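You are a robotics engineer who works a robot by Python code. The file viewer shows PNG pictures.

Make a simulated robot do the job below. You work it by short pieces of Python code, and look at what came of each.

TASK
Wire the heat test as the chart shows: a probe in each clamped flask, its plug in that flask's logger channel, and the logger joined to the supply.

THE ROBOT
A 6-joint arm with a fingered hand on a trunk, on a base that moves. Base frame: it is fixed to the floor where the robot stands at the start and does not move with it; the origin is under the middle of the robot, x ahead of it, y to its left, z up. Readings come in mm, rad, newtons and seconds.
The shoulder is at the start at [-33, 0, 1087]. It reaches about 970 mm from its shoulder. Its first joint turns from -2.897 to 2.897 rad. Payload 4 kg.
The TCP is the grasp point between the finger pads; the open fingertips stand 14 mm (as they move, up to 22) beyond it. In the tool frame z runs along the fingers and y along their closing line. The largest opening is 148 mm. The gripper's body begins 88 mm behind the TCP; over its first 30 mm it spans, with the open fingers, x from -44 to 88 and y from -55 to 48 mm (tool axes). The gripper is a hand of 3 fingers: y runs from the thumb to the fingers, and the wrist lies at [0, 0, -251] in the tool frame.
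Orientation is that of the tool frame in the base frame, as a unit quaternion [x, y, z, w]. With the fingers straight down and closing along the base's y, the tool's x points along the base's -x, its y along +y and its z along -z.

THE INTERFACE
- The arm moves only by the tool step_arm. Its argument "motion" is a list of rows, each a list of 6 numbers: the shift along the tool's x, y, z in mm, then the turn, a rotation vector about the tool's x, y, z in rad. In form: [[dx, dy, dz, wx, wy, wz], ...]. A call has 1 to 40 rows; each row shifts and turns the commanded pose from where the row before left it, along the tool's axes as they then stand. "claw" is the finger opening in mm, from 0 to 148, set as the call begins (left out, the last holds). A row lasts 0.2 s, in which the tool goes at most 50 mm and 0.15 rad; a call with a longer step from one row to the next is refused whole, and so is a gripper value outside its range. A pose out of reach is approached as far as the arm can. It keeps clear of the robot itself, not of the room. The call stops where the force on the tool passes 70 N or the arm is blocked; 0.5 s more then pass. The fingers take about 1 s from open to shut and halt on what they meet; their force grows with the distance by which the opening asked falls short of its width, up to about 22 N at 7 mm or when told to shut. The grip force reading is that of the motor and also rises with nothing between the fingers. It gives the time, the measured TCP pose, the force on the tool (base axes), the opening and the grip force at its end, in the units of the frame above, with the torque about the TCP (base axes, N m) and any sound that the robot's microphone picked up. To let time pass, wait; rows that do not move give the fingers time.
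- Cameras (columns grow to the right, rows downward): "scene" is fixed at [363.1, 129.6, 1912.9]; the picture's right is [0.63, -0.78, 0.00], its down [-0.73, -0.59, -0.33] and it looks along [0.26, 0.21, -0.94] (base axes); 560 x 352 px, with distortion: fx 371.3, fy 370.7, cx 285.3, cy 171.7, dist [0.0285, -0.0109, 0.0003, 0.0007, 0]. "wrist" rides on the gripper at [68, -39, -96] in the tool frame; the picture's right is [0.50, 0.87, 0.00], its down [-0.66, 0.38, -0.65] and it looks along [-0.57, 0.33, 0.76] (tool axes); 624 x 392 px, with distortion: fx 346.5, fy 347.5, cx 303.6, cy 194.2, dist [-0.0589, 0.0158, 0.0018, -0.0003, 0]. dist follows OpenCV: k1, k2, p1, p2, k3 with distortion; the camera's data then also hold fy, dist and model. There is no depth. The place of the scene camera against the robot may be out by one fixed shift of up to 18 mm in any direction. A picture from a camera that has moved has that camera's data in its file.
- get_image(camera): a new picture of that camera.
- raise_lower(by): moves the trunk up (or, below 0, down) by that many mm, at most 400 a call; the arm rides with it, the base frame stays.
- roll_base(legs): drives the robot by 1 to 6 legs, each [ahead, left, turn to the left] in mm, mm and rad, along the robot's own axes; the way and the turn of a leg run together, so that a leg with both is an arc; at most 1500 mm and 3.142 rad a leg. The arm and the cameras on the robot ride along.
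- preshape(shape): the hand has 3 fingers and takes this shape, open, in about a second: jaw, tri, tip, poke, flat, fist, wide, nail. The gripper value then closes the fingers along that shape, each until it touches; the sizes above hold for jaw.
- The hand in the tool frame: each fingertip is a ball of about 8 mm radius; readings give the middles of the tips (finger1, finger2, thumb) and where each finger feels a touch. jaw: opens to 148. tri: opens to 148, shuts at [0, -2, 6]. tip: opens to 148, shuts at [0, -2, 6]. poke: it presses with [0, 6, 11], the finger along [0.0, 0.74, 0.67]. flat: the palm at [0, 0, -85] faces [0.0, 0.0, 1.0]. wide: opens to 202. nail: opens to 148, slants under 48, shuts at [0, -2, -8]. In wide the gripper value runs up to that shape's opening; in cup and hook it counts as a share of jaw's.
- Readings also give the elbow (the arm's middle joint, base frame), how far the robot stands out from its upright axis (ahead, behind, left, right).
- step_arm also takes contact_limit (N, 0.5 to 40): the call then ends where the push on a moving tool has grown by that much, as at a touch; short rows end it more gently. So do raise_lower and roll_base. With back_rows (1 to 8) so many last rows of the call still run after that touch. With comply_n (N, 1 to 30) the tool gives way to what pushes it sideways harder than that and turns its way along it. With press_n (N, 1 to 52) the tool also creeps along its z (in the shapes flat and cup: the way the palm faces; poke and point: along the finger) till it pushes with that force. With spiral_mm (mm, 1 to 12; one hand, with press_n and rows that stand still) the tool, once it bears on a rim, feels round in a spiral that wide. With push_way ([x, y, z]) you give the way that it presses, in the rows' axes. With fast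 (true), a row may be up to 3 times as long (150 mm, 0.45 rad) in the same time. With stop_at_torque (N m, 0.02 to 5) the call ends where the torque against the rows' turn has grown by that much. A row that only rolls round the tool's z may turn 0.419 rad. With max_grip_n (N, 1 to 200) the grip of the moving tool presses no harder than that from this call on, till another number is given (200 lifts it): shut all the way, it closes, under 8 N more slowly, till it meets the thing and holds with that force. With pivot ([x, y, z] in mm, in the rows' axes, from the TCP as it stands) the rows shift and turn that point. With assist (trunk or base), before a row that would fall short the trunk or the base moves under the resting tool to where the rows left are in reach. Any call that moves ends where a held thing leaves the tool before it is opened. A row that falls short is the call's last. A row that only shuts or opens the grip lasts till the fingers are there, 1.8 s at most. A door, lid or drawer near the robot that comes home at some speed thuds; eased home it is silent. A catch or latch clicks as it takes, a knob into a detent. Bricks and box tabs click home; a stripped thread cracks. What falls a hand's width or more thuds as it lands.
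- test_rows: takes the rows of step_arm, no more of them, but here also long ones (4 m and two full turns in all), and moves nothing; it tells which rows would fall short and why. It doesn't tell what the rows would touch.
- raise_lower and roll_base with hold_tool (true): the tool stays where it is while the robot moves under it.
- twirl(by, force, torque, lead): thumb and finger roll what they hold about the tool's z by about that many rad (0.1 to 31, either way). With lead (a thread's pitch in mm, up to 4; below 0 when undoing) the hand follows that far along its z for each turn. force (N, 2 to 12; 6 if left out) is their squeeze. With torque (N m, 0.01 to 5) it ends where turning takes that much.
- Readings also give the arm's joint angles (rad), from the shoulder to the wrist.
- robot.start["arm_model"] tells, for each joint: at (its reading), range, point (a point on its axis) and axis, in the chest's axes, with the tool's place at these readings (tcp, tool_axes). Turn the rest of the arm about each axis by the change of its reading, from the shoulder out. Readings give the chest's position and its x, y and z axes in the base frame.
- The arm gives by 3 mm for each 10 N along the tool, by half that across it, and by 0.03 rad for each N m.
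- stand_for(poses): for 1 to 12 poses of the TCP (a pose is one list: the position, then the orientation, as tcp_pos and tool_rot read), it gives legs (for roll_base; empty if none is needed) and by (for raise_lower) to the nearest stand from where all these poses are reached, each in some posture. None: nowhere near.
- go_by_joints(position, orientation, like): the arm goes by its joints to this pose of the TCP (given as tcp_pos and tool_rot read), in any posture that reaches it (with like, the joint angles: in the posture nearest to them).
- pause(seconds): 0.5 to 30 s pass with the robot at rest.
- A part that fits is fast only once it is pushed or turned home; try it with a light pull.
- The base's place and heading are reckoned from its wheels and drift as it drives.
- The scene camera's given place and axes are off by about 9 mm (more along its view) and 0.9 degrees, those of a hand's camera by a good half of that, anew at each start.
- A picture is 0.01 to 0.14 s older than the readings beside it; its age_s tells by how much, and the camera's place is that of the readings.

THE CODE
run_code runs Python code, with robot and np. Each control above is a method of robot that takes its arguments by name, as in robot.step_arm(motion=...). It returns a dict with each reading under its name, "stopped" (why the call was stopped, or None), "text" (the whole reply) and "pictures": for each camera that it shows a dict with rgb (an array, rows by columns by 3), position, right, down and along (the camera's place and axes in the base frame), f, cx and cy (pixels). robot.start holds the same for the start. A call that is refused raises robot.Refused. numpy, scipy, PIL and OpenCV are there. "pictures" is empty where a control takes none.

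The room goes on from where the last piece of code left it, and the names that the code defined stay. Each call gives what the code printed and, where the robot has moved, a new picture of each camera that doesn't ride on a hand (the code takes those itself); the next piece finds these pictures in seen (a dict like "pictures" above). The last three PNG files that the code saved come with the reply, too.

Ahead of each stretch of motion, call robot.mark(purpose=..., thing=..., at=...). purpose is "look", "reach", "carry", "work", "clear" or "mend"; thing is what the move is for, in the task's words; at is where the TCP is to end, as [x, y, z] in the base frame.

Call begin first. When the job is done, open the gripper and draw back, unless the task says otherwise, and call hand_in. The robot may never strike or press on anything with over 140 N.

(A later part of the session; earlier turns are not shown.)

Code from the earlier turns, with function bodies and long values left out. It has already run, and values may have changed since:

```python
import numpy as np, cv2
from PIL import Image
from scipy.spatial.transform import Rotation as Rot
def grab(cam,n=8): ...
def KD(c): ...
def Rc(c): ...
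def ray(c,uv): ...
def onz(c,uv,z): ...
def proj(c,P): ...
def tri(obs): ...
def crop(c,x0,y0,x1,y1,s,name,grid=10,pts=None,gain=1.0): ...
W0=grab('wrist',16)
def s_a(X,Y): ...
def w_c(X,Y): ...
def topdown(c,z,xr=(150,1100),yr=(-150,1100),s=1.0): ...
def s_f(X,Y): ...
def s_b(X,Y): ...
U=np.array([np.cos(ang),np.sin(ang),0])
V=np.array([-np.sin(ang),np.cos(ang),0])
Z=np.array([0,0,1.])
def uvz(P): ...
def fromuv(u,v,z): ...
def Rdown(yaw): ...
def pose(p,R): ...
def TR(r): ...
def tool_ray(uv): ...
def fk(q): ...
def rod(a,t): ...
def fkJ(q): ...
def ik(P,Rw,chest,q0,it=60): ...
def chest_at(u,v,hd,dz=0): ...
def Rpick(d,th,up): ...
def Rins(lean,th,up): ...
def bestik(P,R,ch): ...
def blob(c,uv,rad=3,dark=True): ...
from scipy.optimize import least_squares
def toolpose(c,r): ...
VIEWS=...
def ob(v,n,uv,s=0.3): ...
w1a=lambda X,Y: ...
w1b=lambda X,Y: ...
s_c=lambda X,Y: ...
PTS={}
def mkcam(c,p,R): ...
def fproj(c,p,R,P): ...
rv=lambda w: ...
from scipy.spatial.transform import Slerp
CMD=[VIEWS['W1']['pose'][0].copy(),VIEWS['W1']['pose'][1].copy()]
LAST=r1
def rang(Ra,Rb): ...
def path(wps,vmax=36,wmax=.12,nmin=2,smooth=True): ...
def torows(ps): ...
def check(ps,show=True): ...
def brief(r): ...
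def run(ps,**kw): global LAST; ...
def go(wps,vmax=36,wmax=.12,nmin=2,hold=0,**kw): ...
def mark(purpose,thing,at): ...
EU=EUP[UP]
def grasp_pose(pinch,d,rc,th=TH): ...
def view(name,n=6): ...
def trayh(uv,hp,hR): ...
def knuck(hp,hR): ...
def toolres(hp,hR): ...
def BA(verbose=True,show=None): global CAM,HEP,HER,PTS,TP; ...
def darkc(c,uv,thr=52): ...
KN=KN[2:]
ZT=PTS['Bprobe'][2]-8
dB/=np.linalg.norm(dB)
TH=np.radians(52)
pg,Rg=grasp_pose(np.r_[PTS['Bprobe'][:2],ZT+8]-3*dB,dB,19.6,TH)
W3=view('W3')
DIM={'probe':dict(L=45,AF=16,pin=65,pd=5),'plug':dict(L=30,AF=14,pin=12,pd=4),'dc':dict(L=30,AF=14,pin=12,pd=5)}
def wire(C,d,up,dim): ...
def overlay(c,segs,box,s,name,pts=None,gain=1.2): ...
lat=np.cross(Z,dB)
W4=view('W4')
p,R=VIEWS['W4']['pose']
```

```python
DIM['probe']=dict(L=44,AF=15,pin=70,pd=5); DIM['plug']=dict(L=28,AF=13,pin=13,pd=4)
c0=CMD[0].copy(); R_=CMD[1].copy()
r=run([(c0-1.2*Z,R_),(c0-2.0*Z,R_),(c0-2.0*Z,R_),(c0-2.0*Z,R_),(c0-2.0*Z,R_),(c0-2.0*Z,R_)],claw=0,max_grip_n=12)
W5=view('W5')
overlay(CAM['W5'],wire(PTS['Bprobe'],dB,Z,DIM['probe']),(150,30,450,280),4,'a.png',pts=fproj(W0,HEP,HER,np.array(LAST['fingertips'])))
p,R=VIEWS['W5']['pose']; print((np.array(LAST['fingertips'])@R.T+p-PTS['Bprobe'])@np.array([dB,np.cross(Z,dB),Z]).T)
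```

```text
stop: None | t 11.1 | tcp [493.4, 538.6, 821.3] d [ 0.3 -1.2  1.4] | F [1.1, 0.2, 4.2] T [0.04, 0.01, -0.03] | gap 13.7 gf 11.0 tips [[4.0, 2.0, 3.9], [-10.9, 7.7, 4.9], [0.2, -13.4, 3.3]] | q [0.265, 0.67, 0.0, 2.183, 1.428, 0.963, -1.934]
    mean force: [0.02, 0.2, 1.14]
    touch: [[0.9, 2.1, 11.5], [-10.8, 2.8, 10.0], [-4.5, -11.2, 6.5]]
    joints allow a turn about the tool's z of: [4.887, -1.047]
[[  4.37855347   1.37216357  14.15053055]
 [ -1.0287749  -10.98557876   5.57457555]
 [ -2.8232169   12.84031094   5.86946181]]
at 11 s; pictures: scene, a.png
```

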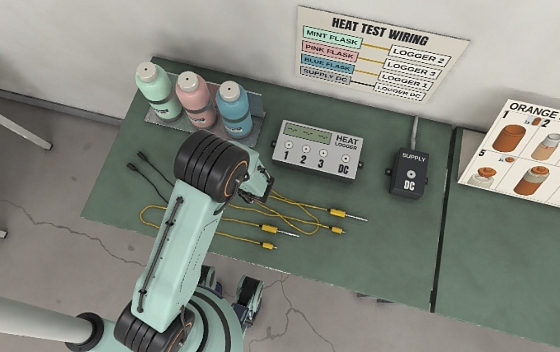

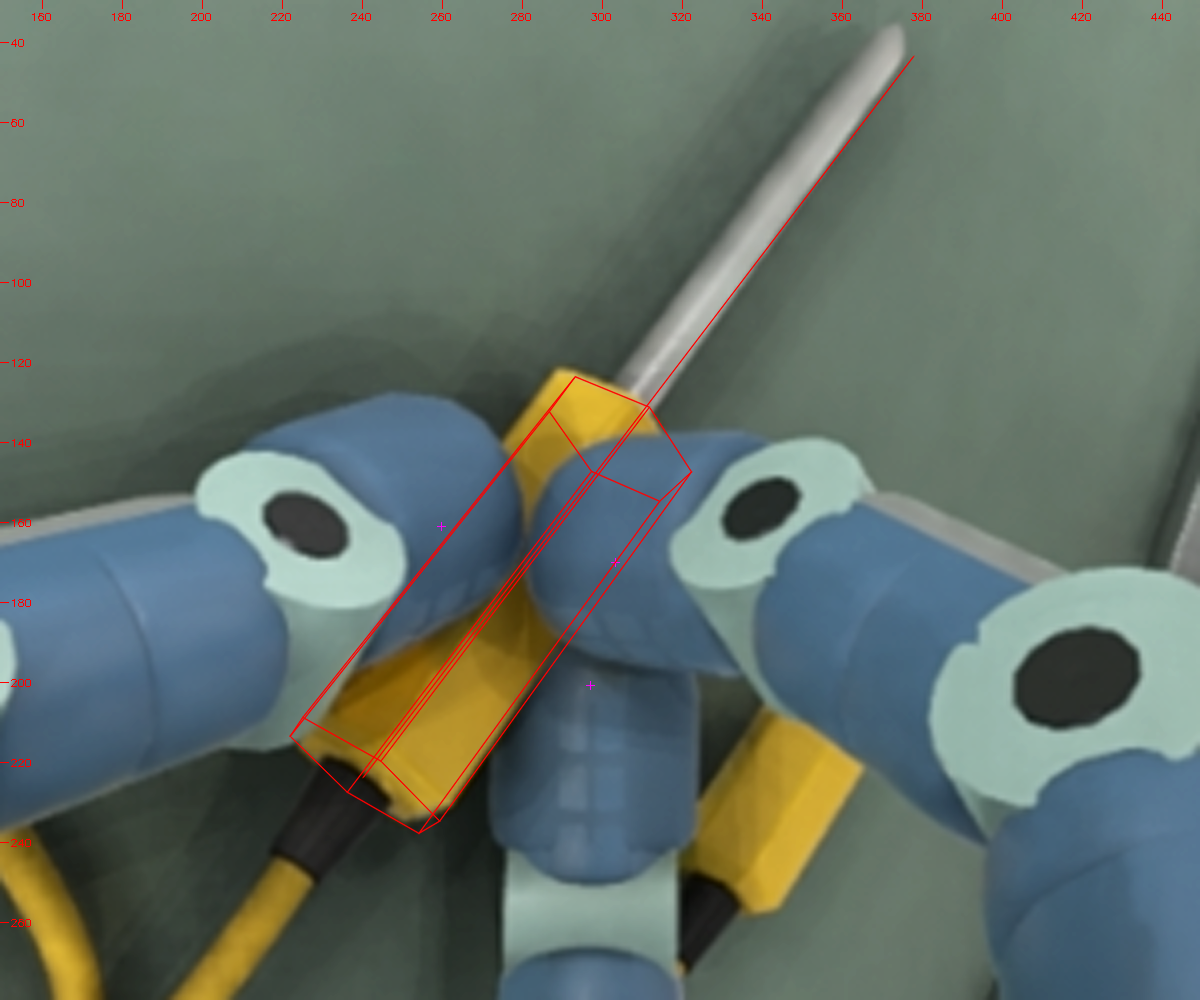

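```python
def press(n,way=-Z,rows=4,**kw):
    global LAST
    r=robot.step_arm(motion=[[0.]*6]*rows,press_n=n,push_way=[float(a) for a in CMD[1].T@way],**kw); LAST=r
    c=grab('wrist',1); p,R=toolpose(c,r); brief(r); CMD[0]=p
    return r
mark('mend','probe for the mint flask',CMD[0]-2*Z)
r=press(4,claw=24,max_grip_n=200)
W6=view('W6')
overlay(CAM['W6'],wire(PTS['Bprobe'],dB,Z,DIM['probe']),(150,30,450,280),4,'a.png',pts=fproj(W0,HEP,HER,np.array(LAST['fingertips'])))
p,R=VIEWS['W6']['pose']; print((np.array(LAST['fingertips'])@R.T+p-PTS['Bprobe'])@np.array([dB,np.cross(Z,dB),Z]).T)
```

```text
stop: None | t 12.8 | tcp [494.4, 538.1, 819.2] d [ 1.3 -1.7 -0.7] | F [-1.1, -1.2, 4.9] T [-0.02, 0.07, 0.04] | gap 22.4 gf 0.1 tips [[15.4, 9.1, 5.6], [-15.7, 10.0, 5.7], [-0.3, -17.8, 6.0]] | q [0.265, 0.674, 0.0, 2.18, 1.426, 0.963, -1.932]
    mean force: [-0.41, 0.12, 1.92]
    touch: [-, -, [-5.1, -19.9, 14.2]]
    joints allow a turn about the tool's z of: [4.887, -1.047]
[[ 13.34888724  -0.24777067  22.55947345]
 [ -2.86315958 -16.51149065   1.56683306]
 [ -2.97440258  15.26584151   1.03883111]]
at 13 s; pictures: scene, a.png
```

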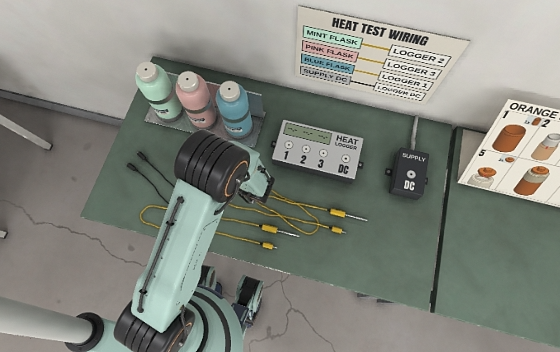

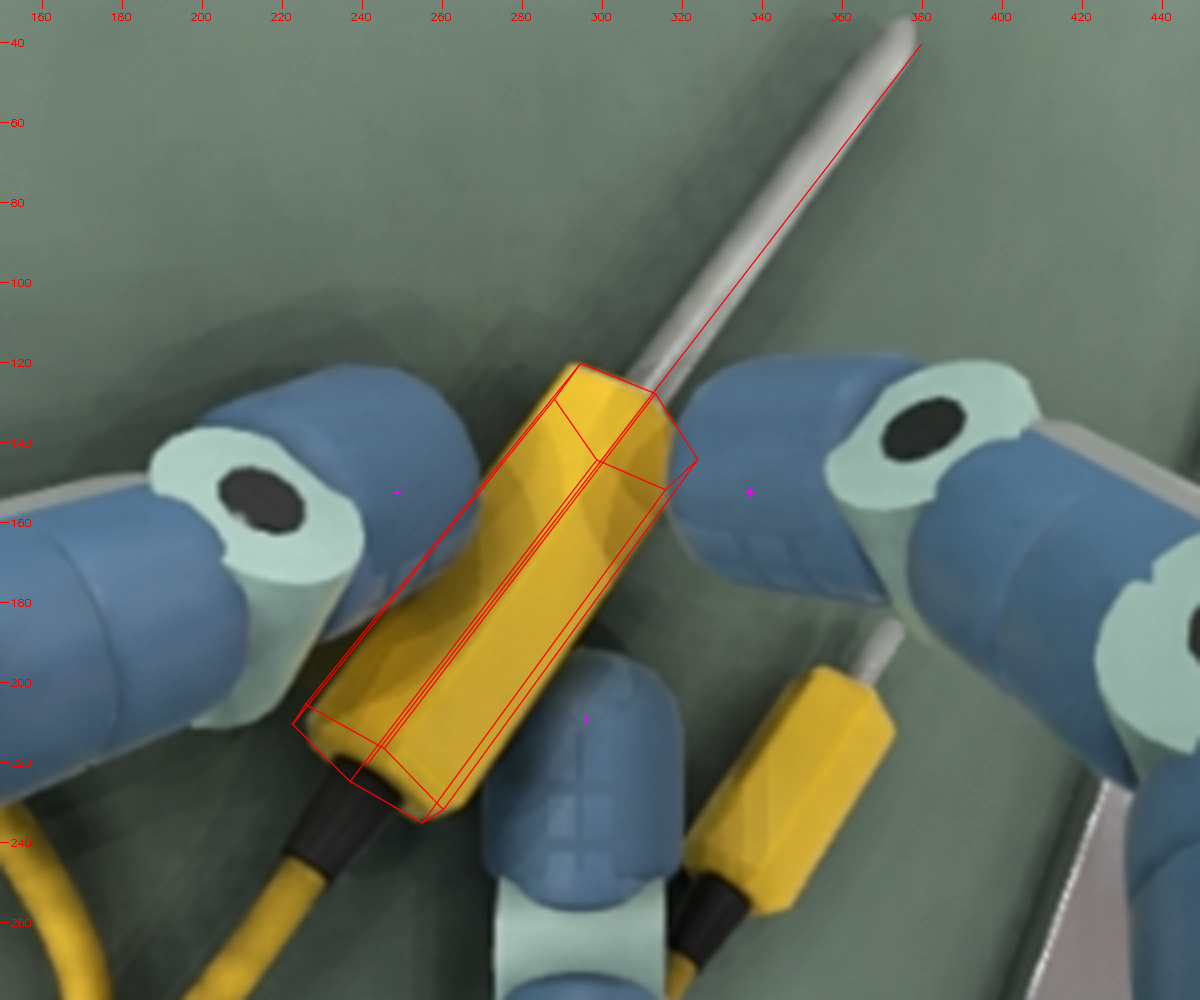

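```python
r=press(5,claw=13,rows=4)
W7=view('W7')
overlay(CAM['W7'],wire(PTS['Bprobe'],dB,Z,DIM['probe']),(150,30,450,280),4,'a.png',pts=fproj(W0,HEP,HER,np.array(LAST['fingertips'])))
p,R=VIEWS['W7']['pose']; print((np.array(LAST['fingertips'])@R.T+p-PTS['Bprobe'])@np.array([dB,np.cross(Z,dB),Z]).T)
```

```text
stop: None | t 14.1 | tcp [494.6, 538.8, 819.1] d [-0.7  1.1 -1. ] | F [-0.1, 0.6, 5.5] T [0.02, 0.02, -0.03] | gap 19.0 gf 19.5 tips [[3.6, 3.5, -0.1], [-8.4, 9.1, 4.0], [0.4, -11.6, 2.8]] | q [0.267, 0.677, 0.0, 2.18, 1.431, 0.965, -1.937]
    mean force: [-0.16, 0.72, 5.58]
    touch: [[-0.4, 2.9, 8.1], [-8.3, 5.4, 9.8], [-4.3, -8.5, 4.7]]
    joints allow a turn about the tool's z of: [4.887, -1.047]
[[  1.22763421  -1.28629107  14.75536277]
 [ -0.24604757 -12.1146019    6.22623934]
 [ -2.78918978  10.22414622   4.85410232]]
at 14 s; pictures: scene, a.png
```

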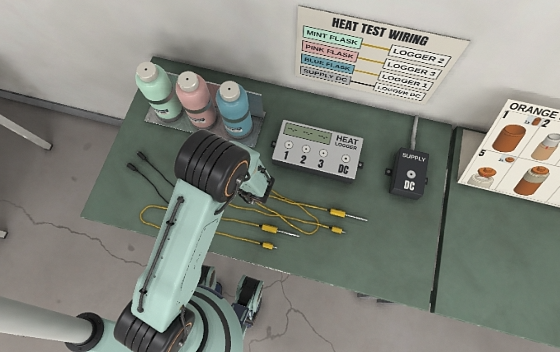

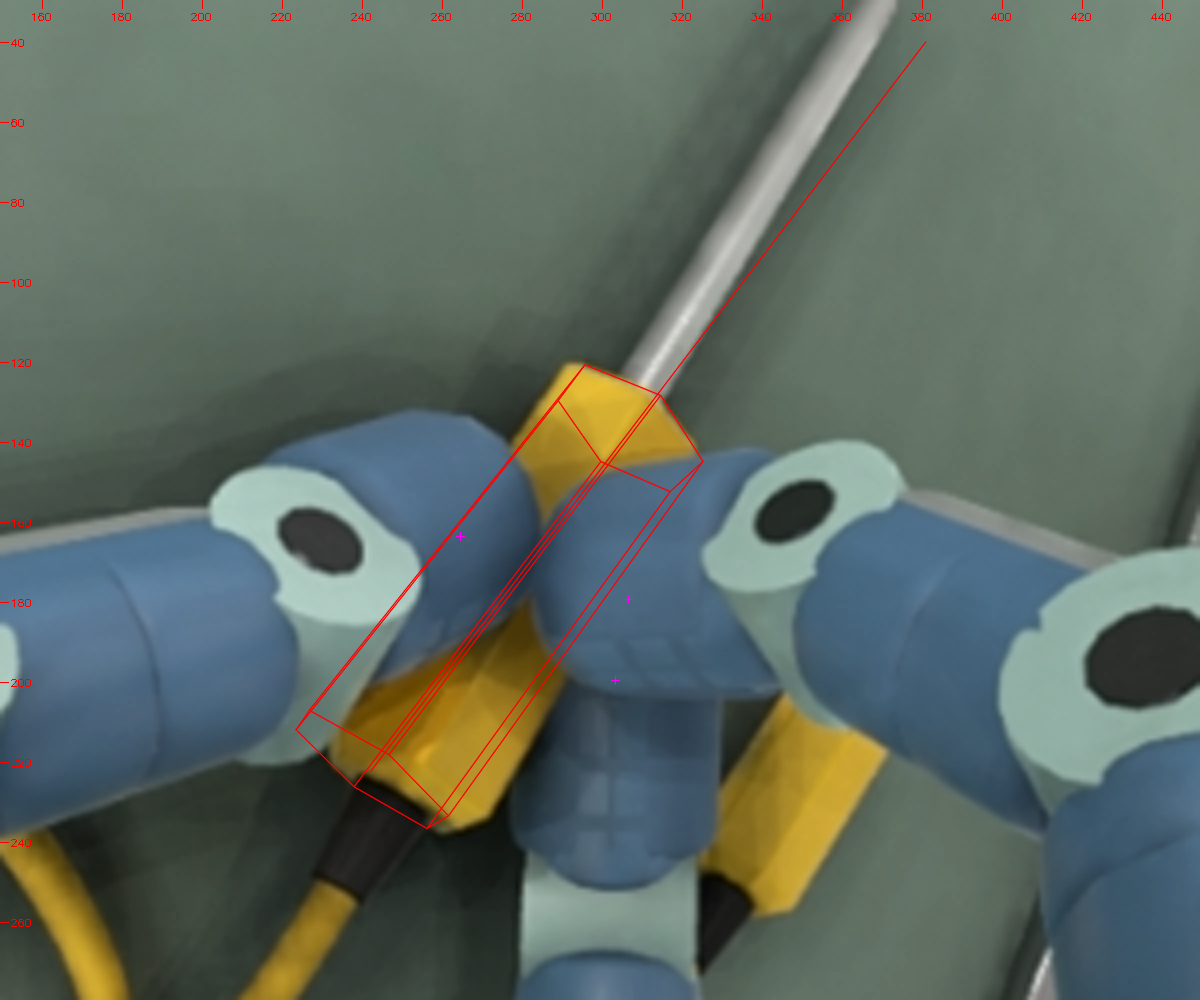

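```python
mark('carry','probe for the mint flask',PTS['mint']+30*Z)
r=go([(CMD[0]+12*Z,None)],vmax=4,hold=3)
W8=view('W8')
overlay(CAM['W8'],wire(PTS['Bprobe'],dB,Z,DIM['probe']),(150,0,450,280),4,'a.png',pts=fproj(W0,HEP,HER,np.array(LAST['fingertips'])))
```

```text
rows 3 margin 0.38 jump 0.01 err 0.0 min|j5| 0.96 [ 0.27  0.64  0.    2.19  1.41  0.97 -1.9 ]
stop: None | t 15.5 | tcp [494.3, 538.7, 829.7] d [-0.9  0.6 -1.3] | F [0.5, -0.9, 0.0] T [0.02, 0.0, 0.0] | gap 18.7 gf 12.5 tips [[1.9, 2.3, -1.9], [-8.4, 9.1, 4.0], [0.0, -11.4, 2.8]] | q [0.267, 0.646, 0.0, 2.192, 1.415, 0.965, -1.913]
    mean force: [0.3, -0.14, 0.02]
    touch: [[-2.0, 0.0, 3.6], [-10.0, 4.9, 11.7], [-3.0, -7.3, 6.5]]
    joints allow a turn about the tool's z of: [4.887, -1.047]
at 16 s; pictures: scene, a.png
```

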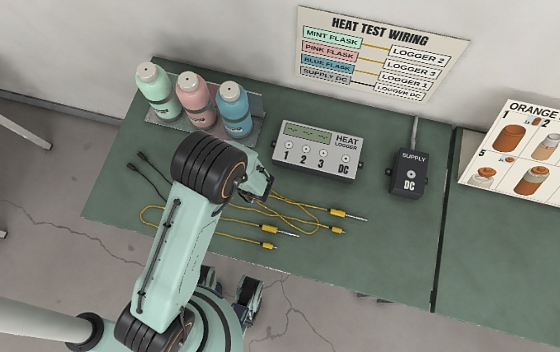

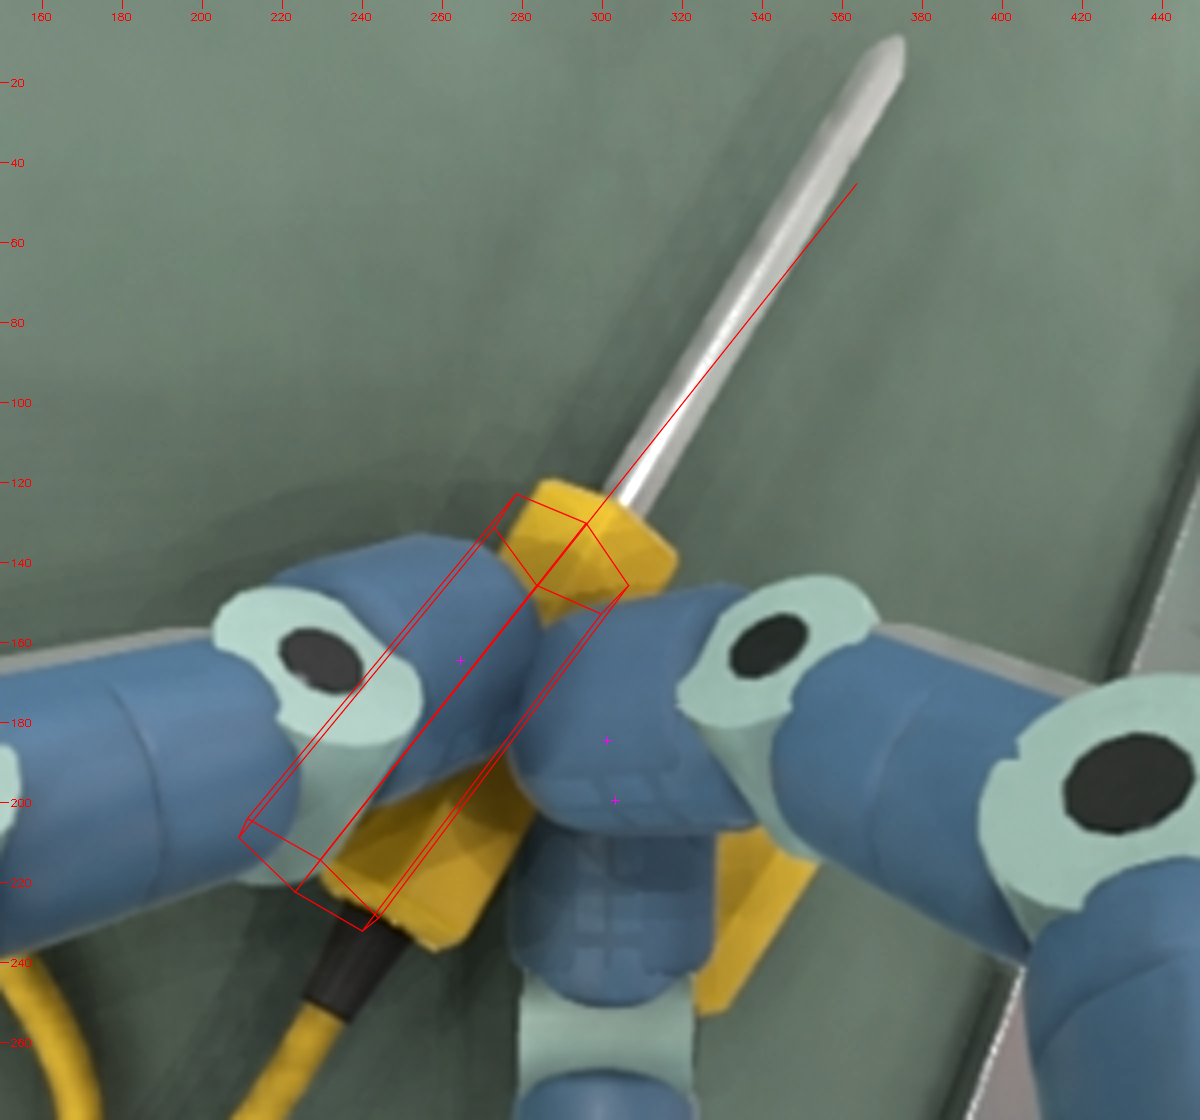

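```python
from scipy.ndimage import map_coordinates
def frame(d,roll,ref=None):
    d=d/np.linalg.norm(d); ref=EU if ref is None else ref; e2=ref-d*(ref@d); e2/=np.linalg.norm(e2); e1=np.cross(e2,d)
    return np.cos(roll)*e1+np.sin(roll)*e2,-np.sin(roll)*e1+np.cos(roll)*e2,d
def tp(P): return fproj(W0,HEP,HER,np.array(P,float))
def hull_pts(C,d,roll,dim):
    e1,e2,d=frame(d,roll); R_=dim['AF']/np.sqrt(3); ring=np.array([R_*(np.cos(a)*e1+np.sin(a)*e2) for a in np.arange(6)*np.pi/3])
    return np.vstack([C+d*dim['L']/2+ring,C-d*dim['L']/2+ring])
def sdist(poly,pts):
    h=cv2.convexHull(poly.astype(np.float32),returnPoints=False)[:,0]; q=poly[h]; e=np.roll(q,-1,0)-q; n=np.c_[e[:,1],-e[:,0]]/np.linalg.norm(e,axis=1)[:,None]
    if ((q.mean(0)-q[0])@n[0])>0: n=-n
    return ((pts[:,None,:]-q[None])*n[None]).sum(2).max(1)
def cyl_pts(C,d,secs):
    e1,e2,d=frame(d,0); a=np.arange(24)*np.pi/12; circ=np.cos(a)[:,None]*e1+np.sin(a)[:,None]*e2
    return np.vstack([C+d*s+r*circ for s,r in secs])
def needle_secs(dim): a=dim['L']/2; b=a+dim['pin']; return [(a,dim['pd']/2),(b-dim.get('cone',3),dim['pd']/2),(b,dim.get('tipr',1.0))]
def boot_secs(dim): a=-dim['L']/2; return [(a,dim.get('b0',3.6)),(a-dim.get('bl',9),dim.get('b1',2.6))]
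def classes(c):
    f=c['f64']; r,g,b=f[...,0],f[...,1],f[...,2]
    return dict(y=(r-b)/(r+g+b+1)*3,fing=(b-r)/(r+g+b+1)*3)
def edges(c,poly,kind,search=4,step=2.5):
    f=c['f64']; h=cv2.convexHull(poly.astype(np.float32))[:,0].astype(float); cen=h.mean(0); out=[]
    hh=np.vstack([h,h[:1]]); seg=np.linalg.norm(np.diff(hh,axis=0),axis=1); cs=np.r_[0,np.cumsum(seg)]
    for s in np.arange(0,cs[-1],step):
        i=min(np.searchsorted(cs,s,side='right')-1,len(seg)-1)
        if seg[i]<1e-6: continue
        e=(hh[i+1]-hh[i])/seg[i]; p=hh[i]+e*(s-cs[i]); n=np.array([e[1],-e[0]]); n=n if n@(p-cen)>0 else -n
        t=np.arange(-search-2.5,search+2.6,.25); xy=p+t[:,None]*n
        if xy.min()<1 or xy[:,0].max()>622 or xy[:,1].max()>390: continue
        col=np.stack([map_coordinates(f[...,k],[xy[:,1],xy[:,0]],order=1) for k in range(3)],1); sm=col.sum(1)+1
        sig={'y':col[:,0]-col[:,2],'n':col[:,0]+col[:,2]-col[:,1]*1.0,'k':-col.sum(1)/3}[kind]
        g=-(sig[4:]-sig[:-4]); tt=t[2:-2]; ok=np.abs(tt)<=search; j=np.argmax(np.where(ok,g,-1e9))
        if g[j]<(12 if kind=='y' else 6) or not(0<j<len(g)-1): continue
        w=np.clip(g-0.5*g[j],0,None)*(np.abs(tt-tt[j])<1.6); te=(w*tt).sum()/w.sum()
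        ci=col[np.argmin(np.abs(t-(te-2)))]; co=col[np.argmin(np.abs(t-(te+2.5)))]
        isy=lambda q:(q[0]-q[2])/(q.sum()+1)>.17; isf=lambda q:(q[2]-q[0])/(q.sum()+1)>.075
        if isf(co) or isf(ci) or isy(co): continue
        if kind=='y' and (not isy(ci) or co.sum()<110): continue
        if kind!='y' and isy(ci): continue
        if kind=='k' and ci.sum()>200: continue
        out.append(p+te*n)
    return np.array(out).reshape(-1,2)
def dirv(a,b): return (np.cos(a)*EU+np.sin(a)*Z)*np.cos(b)+np.sin(b)*np.cross(Z,EU)
def model(x,dim):
    C=x[:3]; d=dirv(x[3],x[4])
    return dict(body=tp(hull_pts(C,d,x[5],dim)),pin=tp(cyl_pts(C,d,needle_secs(dim))),boot=tp(cyl_pts(C,d,boot_secs(dim))))
def showfit(c,x,dim,E=None,box=(150,0,450,280),s=4,name='a.png'):
    x0,y0,x1,y1=box; crop(c,x0,y0,x1,y1,s,name,grid=20 if s<7 else 10,gain=1.2); a=np.array(Image.open(name)); M=model(x,dim)
    for k,v in M.items():
        h=cv2.convexHull(v.astype(np.float32))[:,0]; cv2.polylines(a,[((h-[x0-.5,y0-.5])*s*16).astype(np.int32)],True,(255,0,0),1,cv2.LINE_AA,4)
    for k,v in (E or {}).items():
        for p in v: cv2.circle(a,tuple(((p-[x0-.5,y0-.5])*s).astype(int)),2,(0,255,255),-1)
    Image.fromarray(a).save(name)
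def ptfit(x0,dim,pts,prior=None):
    def f(x):
        d=dirv(x[3],x[4]); o=[(tp(x[:3]+s*d)-uv)/1.0 for s,uv in pts]; o.append((x-x0)/[3,3,3,.5,.3,.01] if prior is None else (x-x0)/prior); return np.concatenate(o)
    return least_squares(f,x0).x
def edgefit(c,x0,dim,prior=(5,5,5,.3,.3,.3),kinds=(('body','y'),('pin','n'),('boot','k')),searches=(5,3,2),extra=None):
    x=np.array(x0,float)
    for se in searches:
        M=model(x,dim); E={k:edges(c,M[k],kd,se,2.5 if k=='body' else 1.5) for k,kd in kinds}
        def f(x):
            M=model(x,dim); return np.concatenate([sdist(M[k],E[k])/.7 for k in E if len(E[k])]+[(x-x0)/np.array(prior)]+([extra(x)] if extra else []))
        s=least_squares(f,x,loss='cauchy',f_scale=1.,x_scale=[1,1,1,.02,.02,.05]); x=s.x
    sd=np.sqrt(np.diag(np.linalg.inv(s.jac.T@s.jac)))
    return x,E,sd
def xfromworld(v,C,d):
    p,R=TP.get(v,VIEWS[v]['pose']); dt=R.T@d; b=np.arcsin(dt@np.cross(Z,EU)); a=np.arctan2(dt[2],dt@EU); return np.r_[R.T@(C-p),a,b,0]
x3=xfromworld('W3',PTS['Bprobe'],dB); x,E,sd=edgefit(W3,x3,DIM['probe'],prior=(.5,.5,.5,.01,.02,.02)); print(x3.round(2),x.round(2)); showfit(W3,x,DIM['probe'],E,box=(180,30,380,270),s=5,name='b.png')
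x=ptfit(np.array([-10,-6,10,.6,0,0]),DIM['probe'],[(92,(375,8.5)),(-31,(232,252))]); print(x.round(2))
x,E,sd=edgefit(W8,x,DIM['probe'],searches=(6,4,3,2)); print(x.round(2),np.degrees(x[3:]).round(1),sd.round(2)); showfit(W8,x,DIM['probe'],E); x8=x
```

```text
[-16.15 -10.52  17.04   0.91  -0.     0.  ] [-16.19 -10.65  14.3    0.92   0.     0.03]
[-9.88 -3.52  9.23  0.81 -0.2   0.  ]
[-8.76 -3.8   9.21  0.84 -0.18 -0.34] [ 48.1 -10.5 -19.4] [0.25 0.13 0.41 0.   0.   0.03]
at 16 s; pictures: b.png, a.png
```

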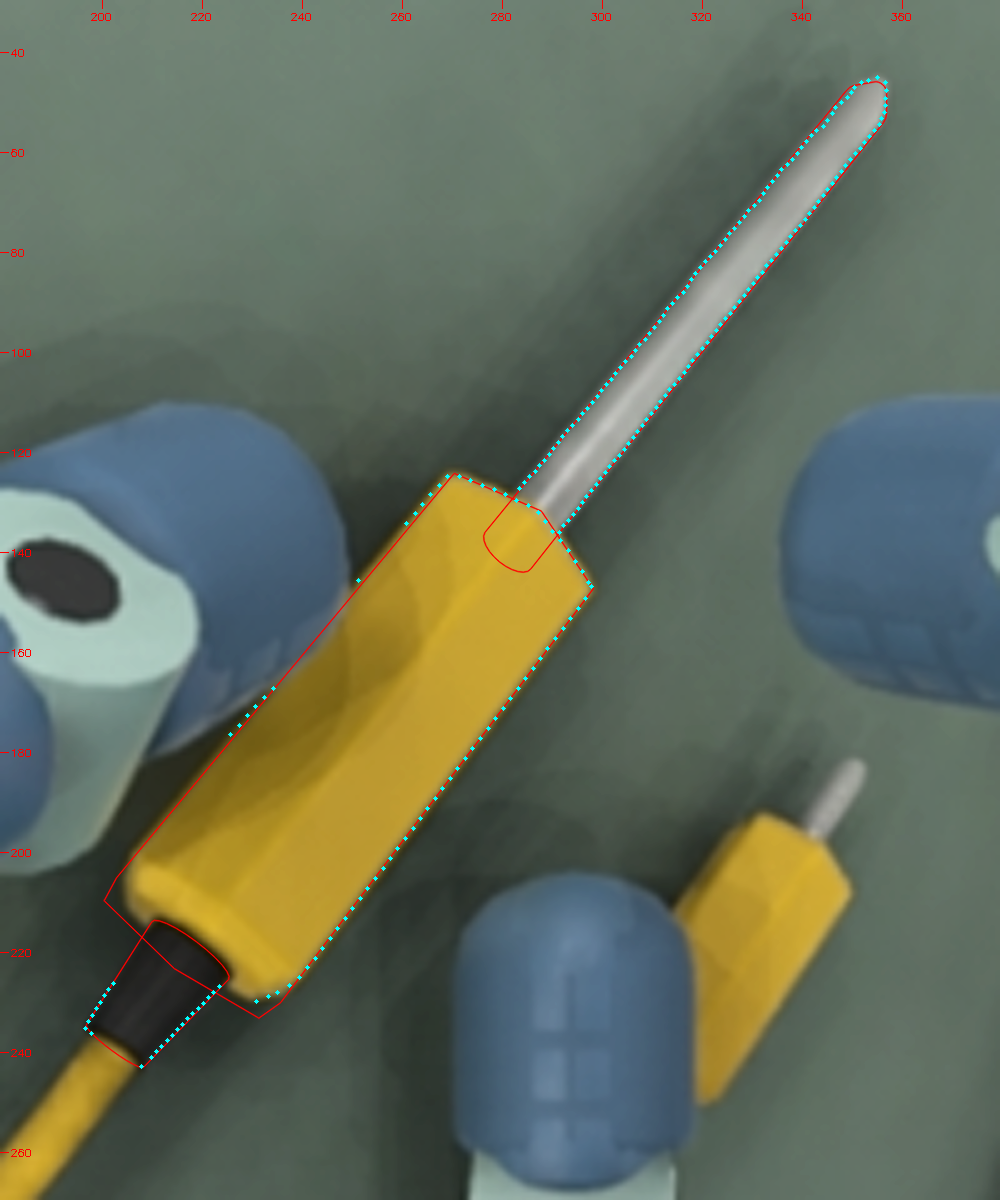

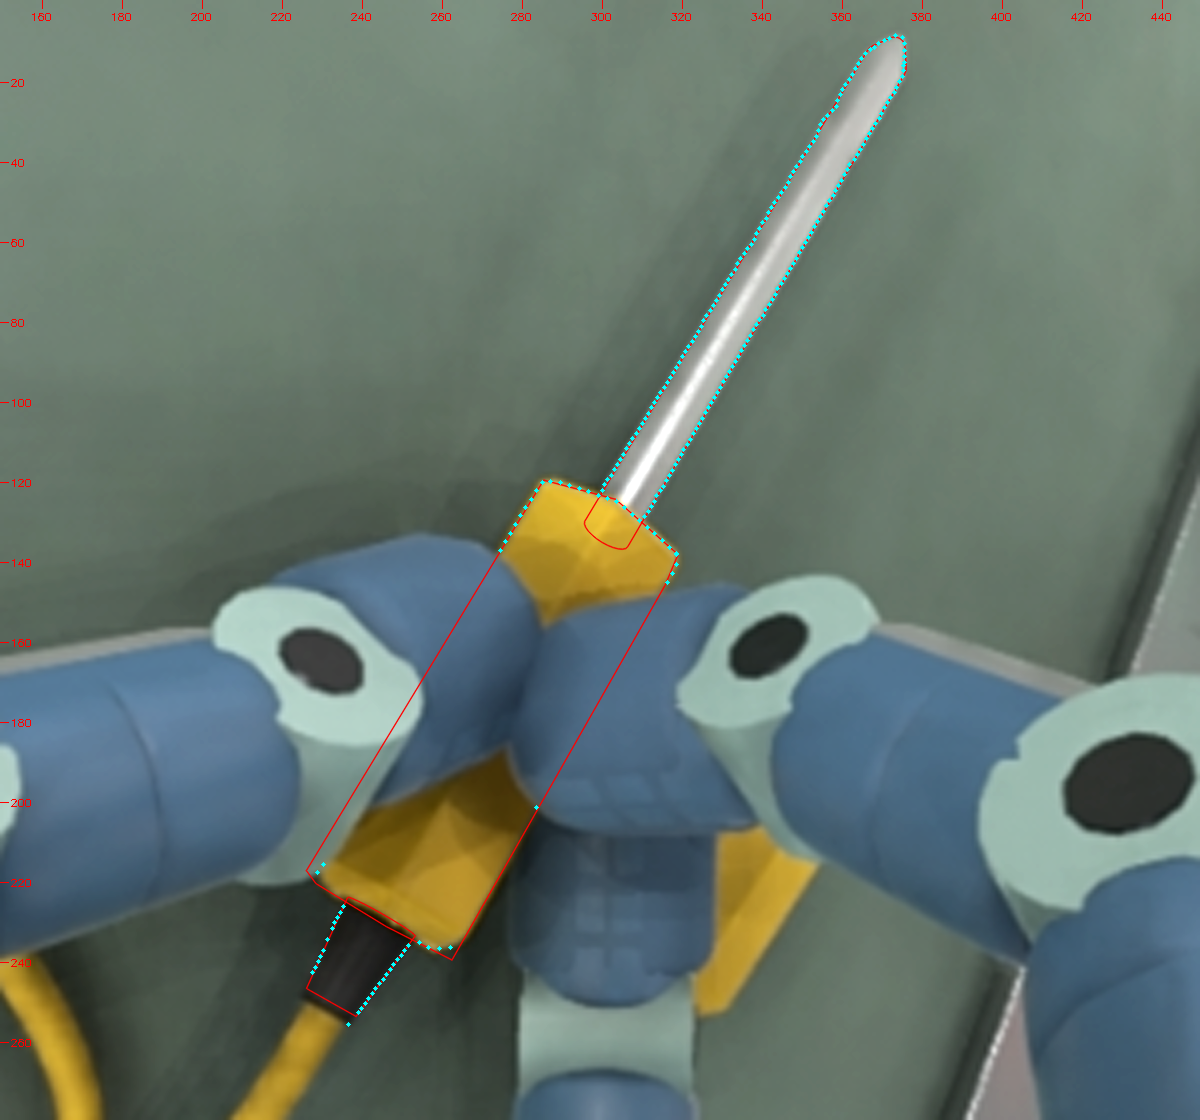

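```python
def hull_pts(C,d,roll,dim):
    e1,e2,d=frame(d,roll); R_=dim['AF']/np.sqrt(3); ring=np.array([R_*(np.cos(a)*e1+np.sin(a)*e2) for a in np.arange(6)*np.pi/3]); ch=dim.get('ch',2.)
    return np.vstack([C+d*dim['L']/2+ring,C-d*(dim['L']/2-ch)+ring,C-d*dim['L']/2+ring*dim.get('cs',.8)])
KINDS=(('body','y'),('pin','n'),('boot','k'))
def calib(views,C0,d0,dim,keys,kinds=KINDS):
    dim=dict(dim); dflt=dict(ch=2.,cs=.8,cone=3.,tipr=1.,b0=3.6,b1=2.6,bl=9.)
    for k,v in dflt.items(): dim.setdefault(k,v)
    y0=np.r_[C0,np.arctan2(d0[1],d0[0]),0,[dim[k] for k in keys],np.zeros(3*len(views))]; y=y0.copy(); nk=len(keys)
    def parts(y):
        dm=dict(dim); dm.update(zip(keys,y[5:5+nk])); d=np.array([np.cos(y[3]),np.sin(y[3]),y[4]]); d/=np.linalg.norm(d); out=[]
        for i,v in enumerate(views):
            c=CAM[v]; C=y[:3]+y[5+nk+3*i:8+nk+3*i]; p,R=c['position'],Rc(c); Rt=R@HER.T; dt=Rt.T@d; Ct=HEP+Rt.T@(C-p)
            x=np.r_[Ct,np.arctan2(dt[2],dt@EU),np.arcsin(dt@np.cross(Z,EU)),0]; e1,e2,_=frame(dt,0); zt=Rt.T@Z; x[5]=np.arctan2(-(zt@e1),zt@e2); out.append(x)
        return dm,out
    for se in (5,3,2):
        dm,xs=parts(y); Es=[{k:edges(CAM[v],model(x,dm)[k],kd,se,1.5) for k,kd in kinds} for v,x in zip(views,xs)]
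        def f(y):
            dm,xs=parts(y); o=[(y[:5]-y0[:5])/[2,2,1,.05,.01],(y[5:5+nk]-y0[5:5+nk])/(.15*y0[5:5+nk]),y[5+nk:]/.6]
            for x,E in zip(xs,Es):
                M=model(x,dm); o+=[sdist(M[k],E[k])/1. for k in E if len(E[k])]
            return np.concatenate(o)
        y=least_squares(f,y,loss='cauchy').x
    dm,xs=parts(y); print(y[:5].round(2),{k:round(float(v),2) for k,v in dm.items()},y[5+nk:].round(1)); return dm,xs,Es,y
dm,xs,Es,y=calib(['W2','W3','W4'],PTS['Bprobe']-1*dB,dB,DIM['probe'],['L','AF','pin','pd','ch','cs','cone','tipr','b0','b1','bl'])
DIM['probe']=dm; showfit(W4,xs[2],dm,Es[2],name='b.png')
dp=PTS['Bplugtip']-PTS['Bplug']; dm,xs,Es,y=calib(['W2','W3','W4','W6'],PTS['Bplug'],dp,DIM['plug'],['L','AF','pin','pd','ch','cs','cone','tipr','b0','b1','bl'])
DIM['plug']=dm; showfit(W6,xs[3],dm,Es[3],name='c.png',box=(290,160,400,290),s=7)
def fingerrel(x):
    e1,e2,d=frame(dirv(x[3],x[4]),x[5]); q=(np.array(LAST['fingertips'])-x[:3])@np.array([d,e1,e2]).T
    print('finger s,rad,ang',[(round(a[0],1),round(np.hypot(a[1],a[2]),1),round(np.degrees(np.arctan2(a[2],a[1])))) for a in q.tolist()])
x,E,sd=edgefit(W8,x8,DIM['probe'],searches=(4,3,2)); print(x.round(2),np.degrees(x[3:]).round(1),sd.round(2)); showfit(W8,x,DIM['probe'],E); x8=x; fingerrel(x)
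```

```text
[495.4  538.68 808.16   1.79  -0.  ] {'L': 43.78, 'AF': 15.44, 'pin': 69.95, 'pd': 4.8, 'ch': 2.05, 'cs': 0.79, 'cone': 3.25, 'tipr': 1.04, 'b0': 3.57, 'b1': 2.62, 'bl': 9.62} [ 0.  -0.1 -0.   0.4 -0.2  0.2 -0.5  0.7 -0.1]
[541.51 564.28 806.24   1.74  -0.  ] {'L': 27.41, 'AF': 12.6, 'pin': 14.17, 'pd': 2.98, 'ch': 2.0, 'cs': 0.99, 'cone': 2.92, 'tipr': 1.1, 'b0': 3.86, 'b1': 2.77, 'bl': 10.44} [-0.1 -0.  -0.   0.3 -0.   0.1 -0.2  1.5 -0.6  0.2 -0.2  0.6]
[-8.43 -4.01  8.53  0.84 -0.18 -0.26] [ 48.1 -10.5 -15.1] [0.24 0.13 0.41 0.   0.   0.02]
finger s,rad,ang [(0.3, np.float64(16.0), 97), (-1.1, np.float64(13.8), 151), (0.1, np.float64(12.6), 37)]
at 16 s; pictures: b.png, c.png, a.png
```

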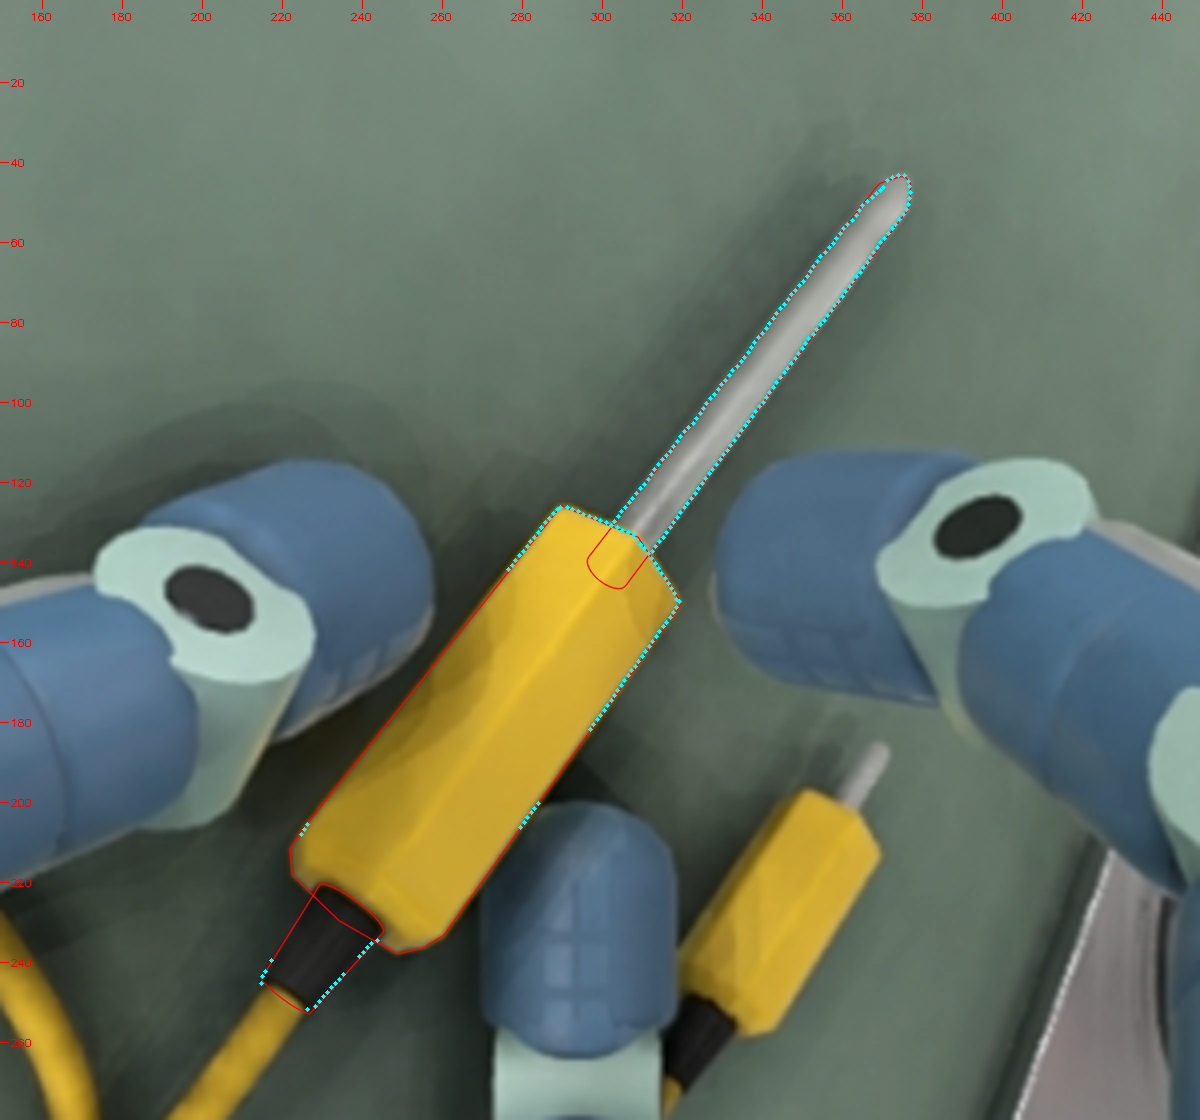

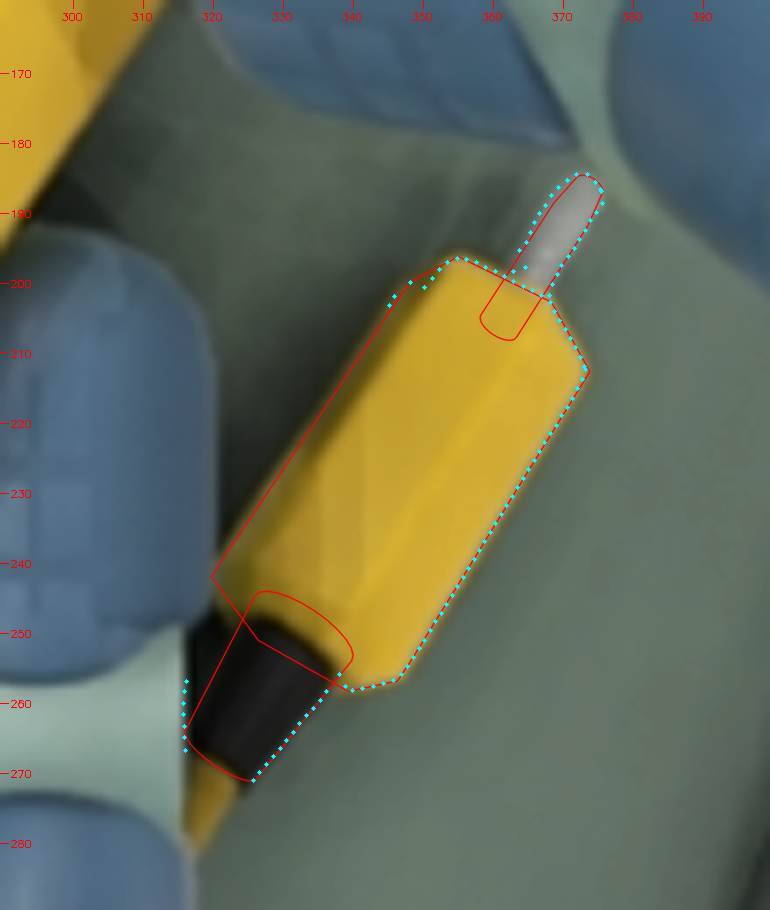

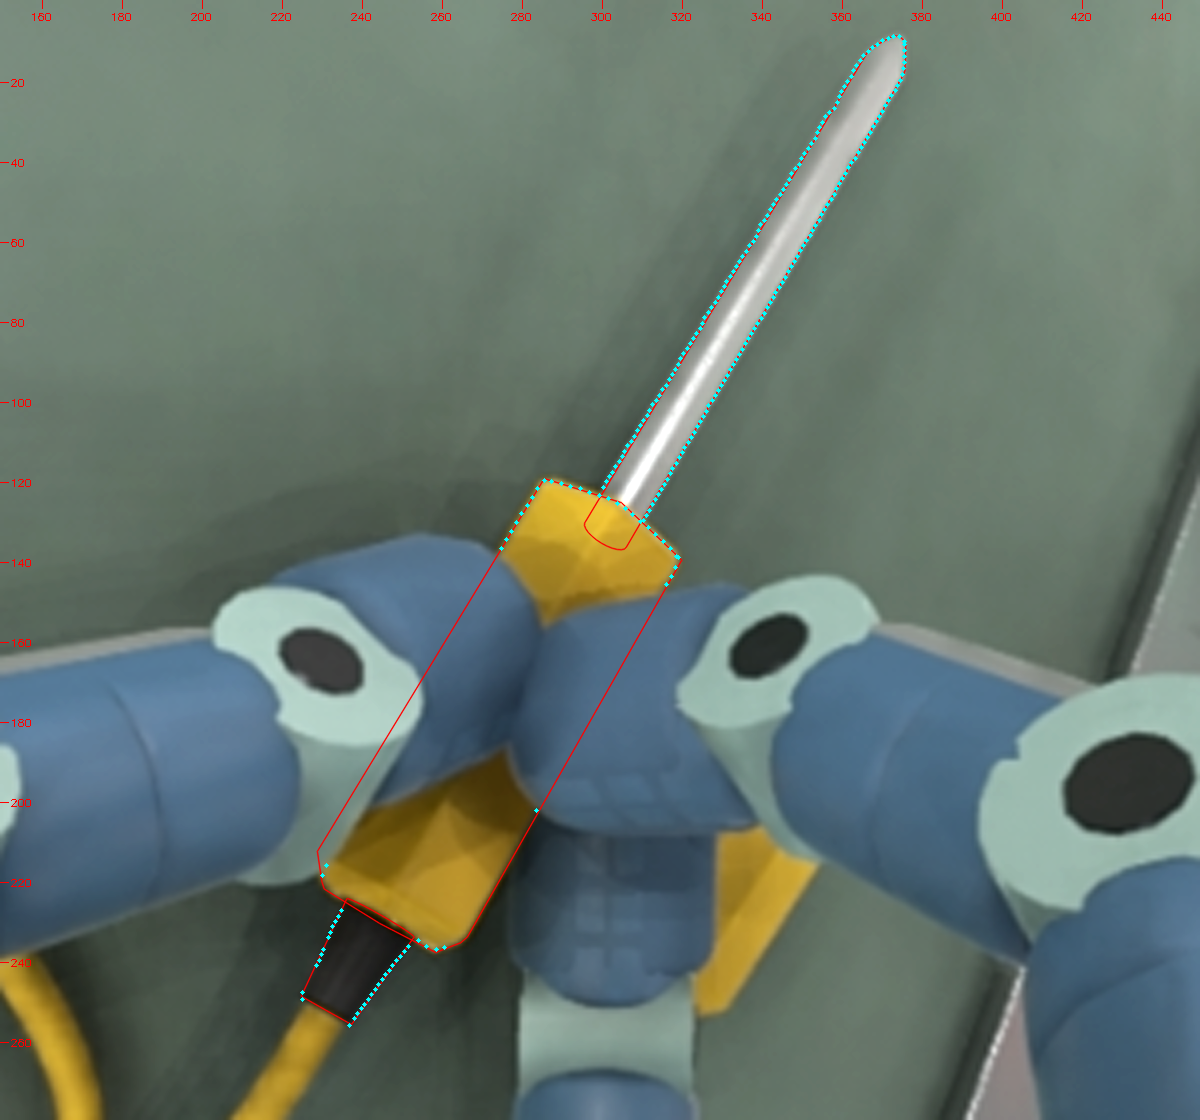

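```python
DIM['plug'].update(pd=3.3,cs=.85,L=28,pin=13.9,cone=2.2,b0=3.6,b1=2.6,bl=9.6,AF=12.8)
def Rup(x,lean):
    d=dirv(x[3],x[4]); h=-(Z-d*(d@Z)); h/=np.linalg.norm(h); l=np.cos(lean)*U+np.sin(lean)*V
    return np.array([l,np.cross(-Z,l),-Z]).T@np.array([h,np.cross(d,h),d])
def tipof(x,dim): return x[:3]+dirv(x[3],x[4])*(dim['L']/2+dim['pin'])
def slerp(Ra,Rb,t): return Slerp([0,1],Rot.from_matrix([Ra,Rb]))(t).as_matrix()
X=x8; D=DIM['probe']
for l in (120,135,150,165,180):
    Ri=Rup(X,np.radians(l)); pe=PTS['mint']+25*Z-Ri@tipof(X,D)
    wps=[(fromuv(680,305,930),slerp(CMD[1],Ri,.2)),(fromuv(745,400,1115),slerp(CMD[1],Ri,.75)),(pe,Ri)]
    ps=path(wps,vmax=30,wmax=.1); print(l,end=' '); check(ps)
Ri=Rup(X,np.radians(150)); pe=PTS['mint']+25*Z-Ri@tipof(X,D)
wps=[(fromuv(680,305,930),slerp(CMD[1],Ri,.2)),(fromuv(745,400,1115),slerp(CMD[1],Ri,.75)),(pe,Ri)]
ps=path(wps,vmax=30,wmax=.1)
for p,R in ps[::2]+ps[-1:]: print(uvz(p+R@tipof(X,D)).round(0),uvz(p-251*R[:,2]).round(0),uvz(p+R@HEP).round(0))
print(robot.test_rows(motion=torows(ps))['text'])
```

```text
120 rows 20 margin 0.23 jump 0.26 err 0.1 min|j5| 0.61 [-0.75  0.85  0.    0.52 -0.86  1.78 -0.16]
135 rows 20 margin 0.31 jump 0.23 err 0.1 min|j5| 0.60 [-0.76  0.6   0.    0.98 -0.87  1.46 -0.18]
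150 rows 21 margin 0.31 jump 0.20 err 0.1 min|j5| 0.59 [-0.75  0.44  0.    1.26 -0.89  1.2  -0.29]
165 rows 22 margin 0.31 jump 0.18 err 0.0 min|j5| 0.59 [-0.71  0.32  0.    1.45 -0.89  0.95 -0.45]
180 rows 23 margin 0.32 jump 0.15 err 0.0 min|j5| 0.57 [-0.64  0.22  0.    1.59 -0.81  0.71 -0.72]
[676. 379. 833.] [ 633.   98. 1002.] [599. 253. 934.]
[674. 385. 868.] [ 636.  129. 1074.] [597. 271. 982.]
[675. 392. 901.] [ 638.  169. 1143.] [ 597.  292. 1027.]
[679. 398. 929.] [ 639.  214. 1201.] [ 599.  313. 1065.]
[688. 404. 957.] [ 639.  262. 1252.] [ 604.  336. 1099.]
[701. 410. 983.] [ 639.  313. 1294.] [ 610.  359. 1129.]
[ 718.  417. 1006.] [ 639.  366. 1324.] [ 620.  383. 1152.]
[ 739.  426. 1025.] [ 641.  420. 1341.] [ 633.  408. 1168.]
[ 773.  440. 1040.] [ 653.  475. 1346.] [ 659.  437. 1177.]
[ 827.  459. 1053.] [ 684.  532. 1343.] [ 704.  469. 1182.]
[ 863.  473. 1060.] [ 705.  566. 1336.] [ 734.  489. 1183.]
[ 863.  473. 1060.] [ 705.  566. 1336.] [ 734.  489. 1183.]
every row is in reach
fingertips at the last pose, as now bent (base frame): [[573.0, 793.0, 1151.0], [585.0, 802.0, 1153.0], [579.0, 780.0, 1151.0]]
at 16 s; pictures: scene
```

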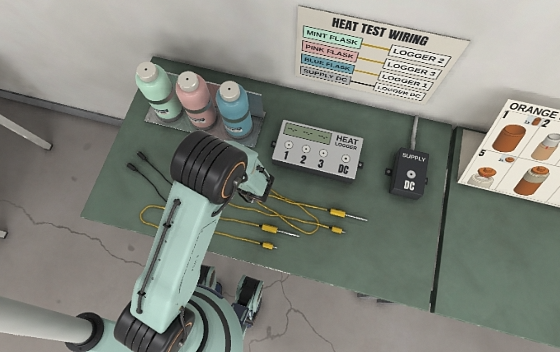

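```python
pn=PTS['mint']+16*Z-38*U-Ri@tipof(X,D)
wps=[(fromuv(680,305,930),slerp(CMD[1],Ri,.2)),(fromuv(735,395,1110),slerp(CMD[1],Ri,.75)),(pn,Ri)]
r=go(wps,vmax=28,wmax=.09)
W9=view('W9'); S2=grab('scene',6)
x,E,sd=edgefit(W9,X,D,searches=(6,4,3,2),kinds=KINDS); print(x.round(2),np.degrees(x[3:]).round(1),sd.round(2)); showfit(W9,x,D,E,box=(150,0,480,280)); fingerrel(x); x9=x
print(proj(CAM['W9'],[PTS[k] for k in ('mint','pink','blue')]))
crop(W9,0,0,624,392,2,'b.png',grid=50); crop(S2,0,0,560,352,3,'c.png',grid=50)
```

```text
rows 23 margin 0.31 jump 0.18 err 0.0 min|j5| 0.59 [-0.79  0.37  0.    1.41 -0.92  1.19 -0.19]
stop: None | t 20.6 | tcp [540.9, 775.7, 1142.9] d [-2.5  1.   0.1] | F [0.5, 0.2, -0.8] T [-0.02, 0.07, -0.06] | gap 16.7 gf 7.0 tips [[2.8, 1.7, -1.0], [-8.4, 9.1, 4.0], [0.0, -11.4, 2.8]] | q [-0.801, 0.365, 0.0, 1.417, -0.925, 1.189, -0.178]
    touch: [-, [-9.3, 5.9, 13.0], [-3.0, -6.7, 5.0]]
    joints allow a turn about the tool's z of: [3.142, -2.793]
[-7.97 -3.59 10.25  0.83 -0.1  -0.09] [47.4 -5.9 -5. ] [0.3  0.35 0.4  0.07 0.05 0.08]
finger s,rad,ang [(-0.1, np.float64(16.4), 87), (-1.7, np.float64(14.0), 142), (-2.3, np.float64(13.2), 33)]
[[ 363.11982575   37.27887463]
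 [ 185.44374901  -54.18527443]
 [  19.14692757 -139.11739268]]
at 22 s; pictures: scene, a.png, b.png, c.png
```

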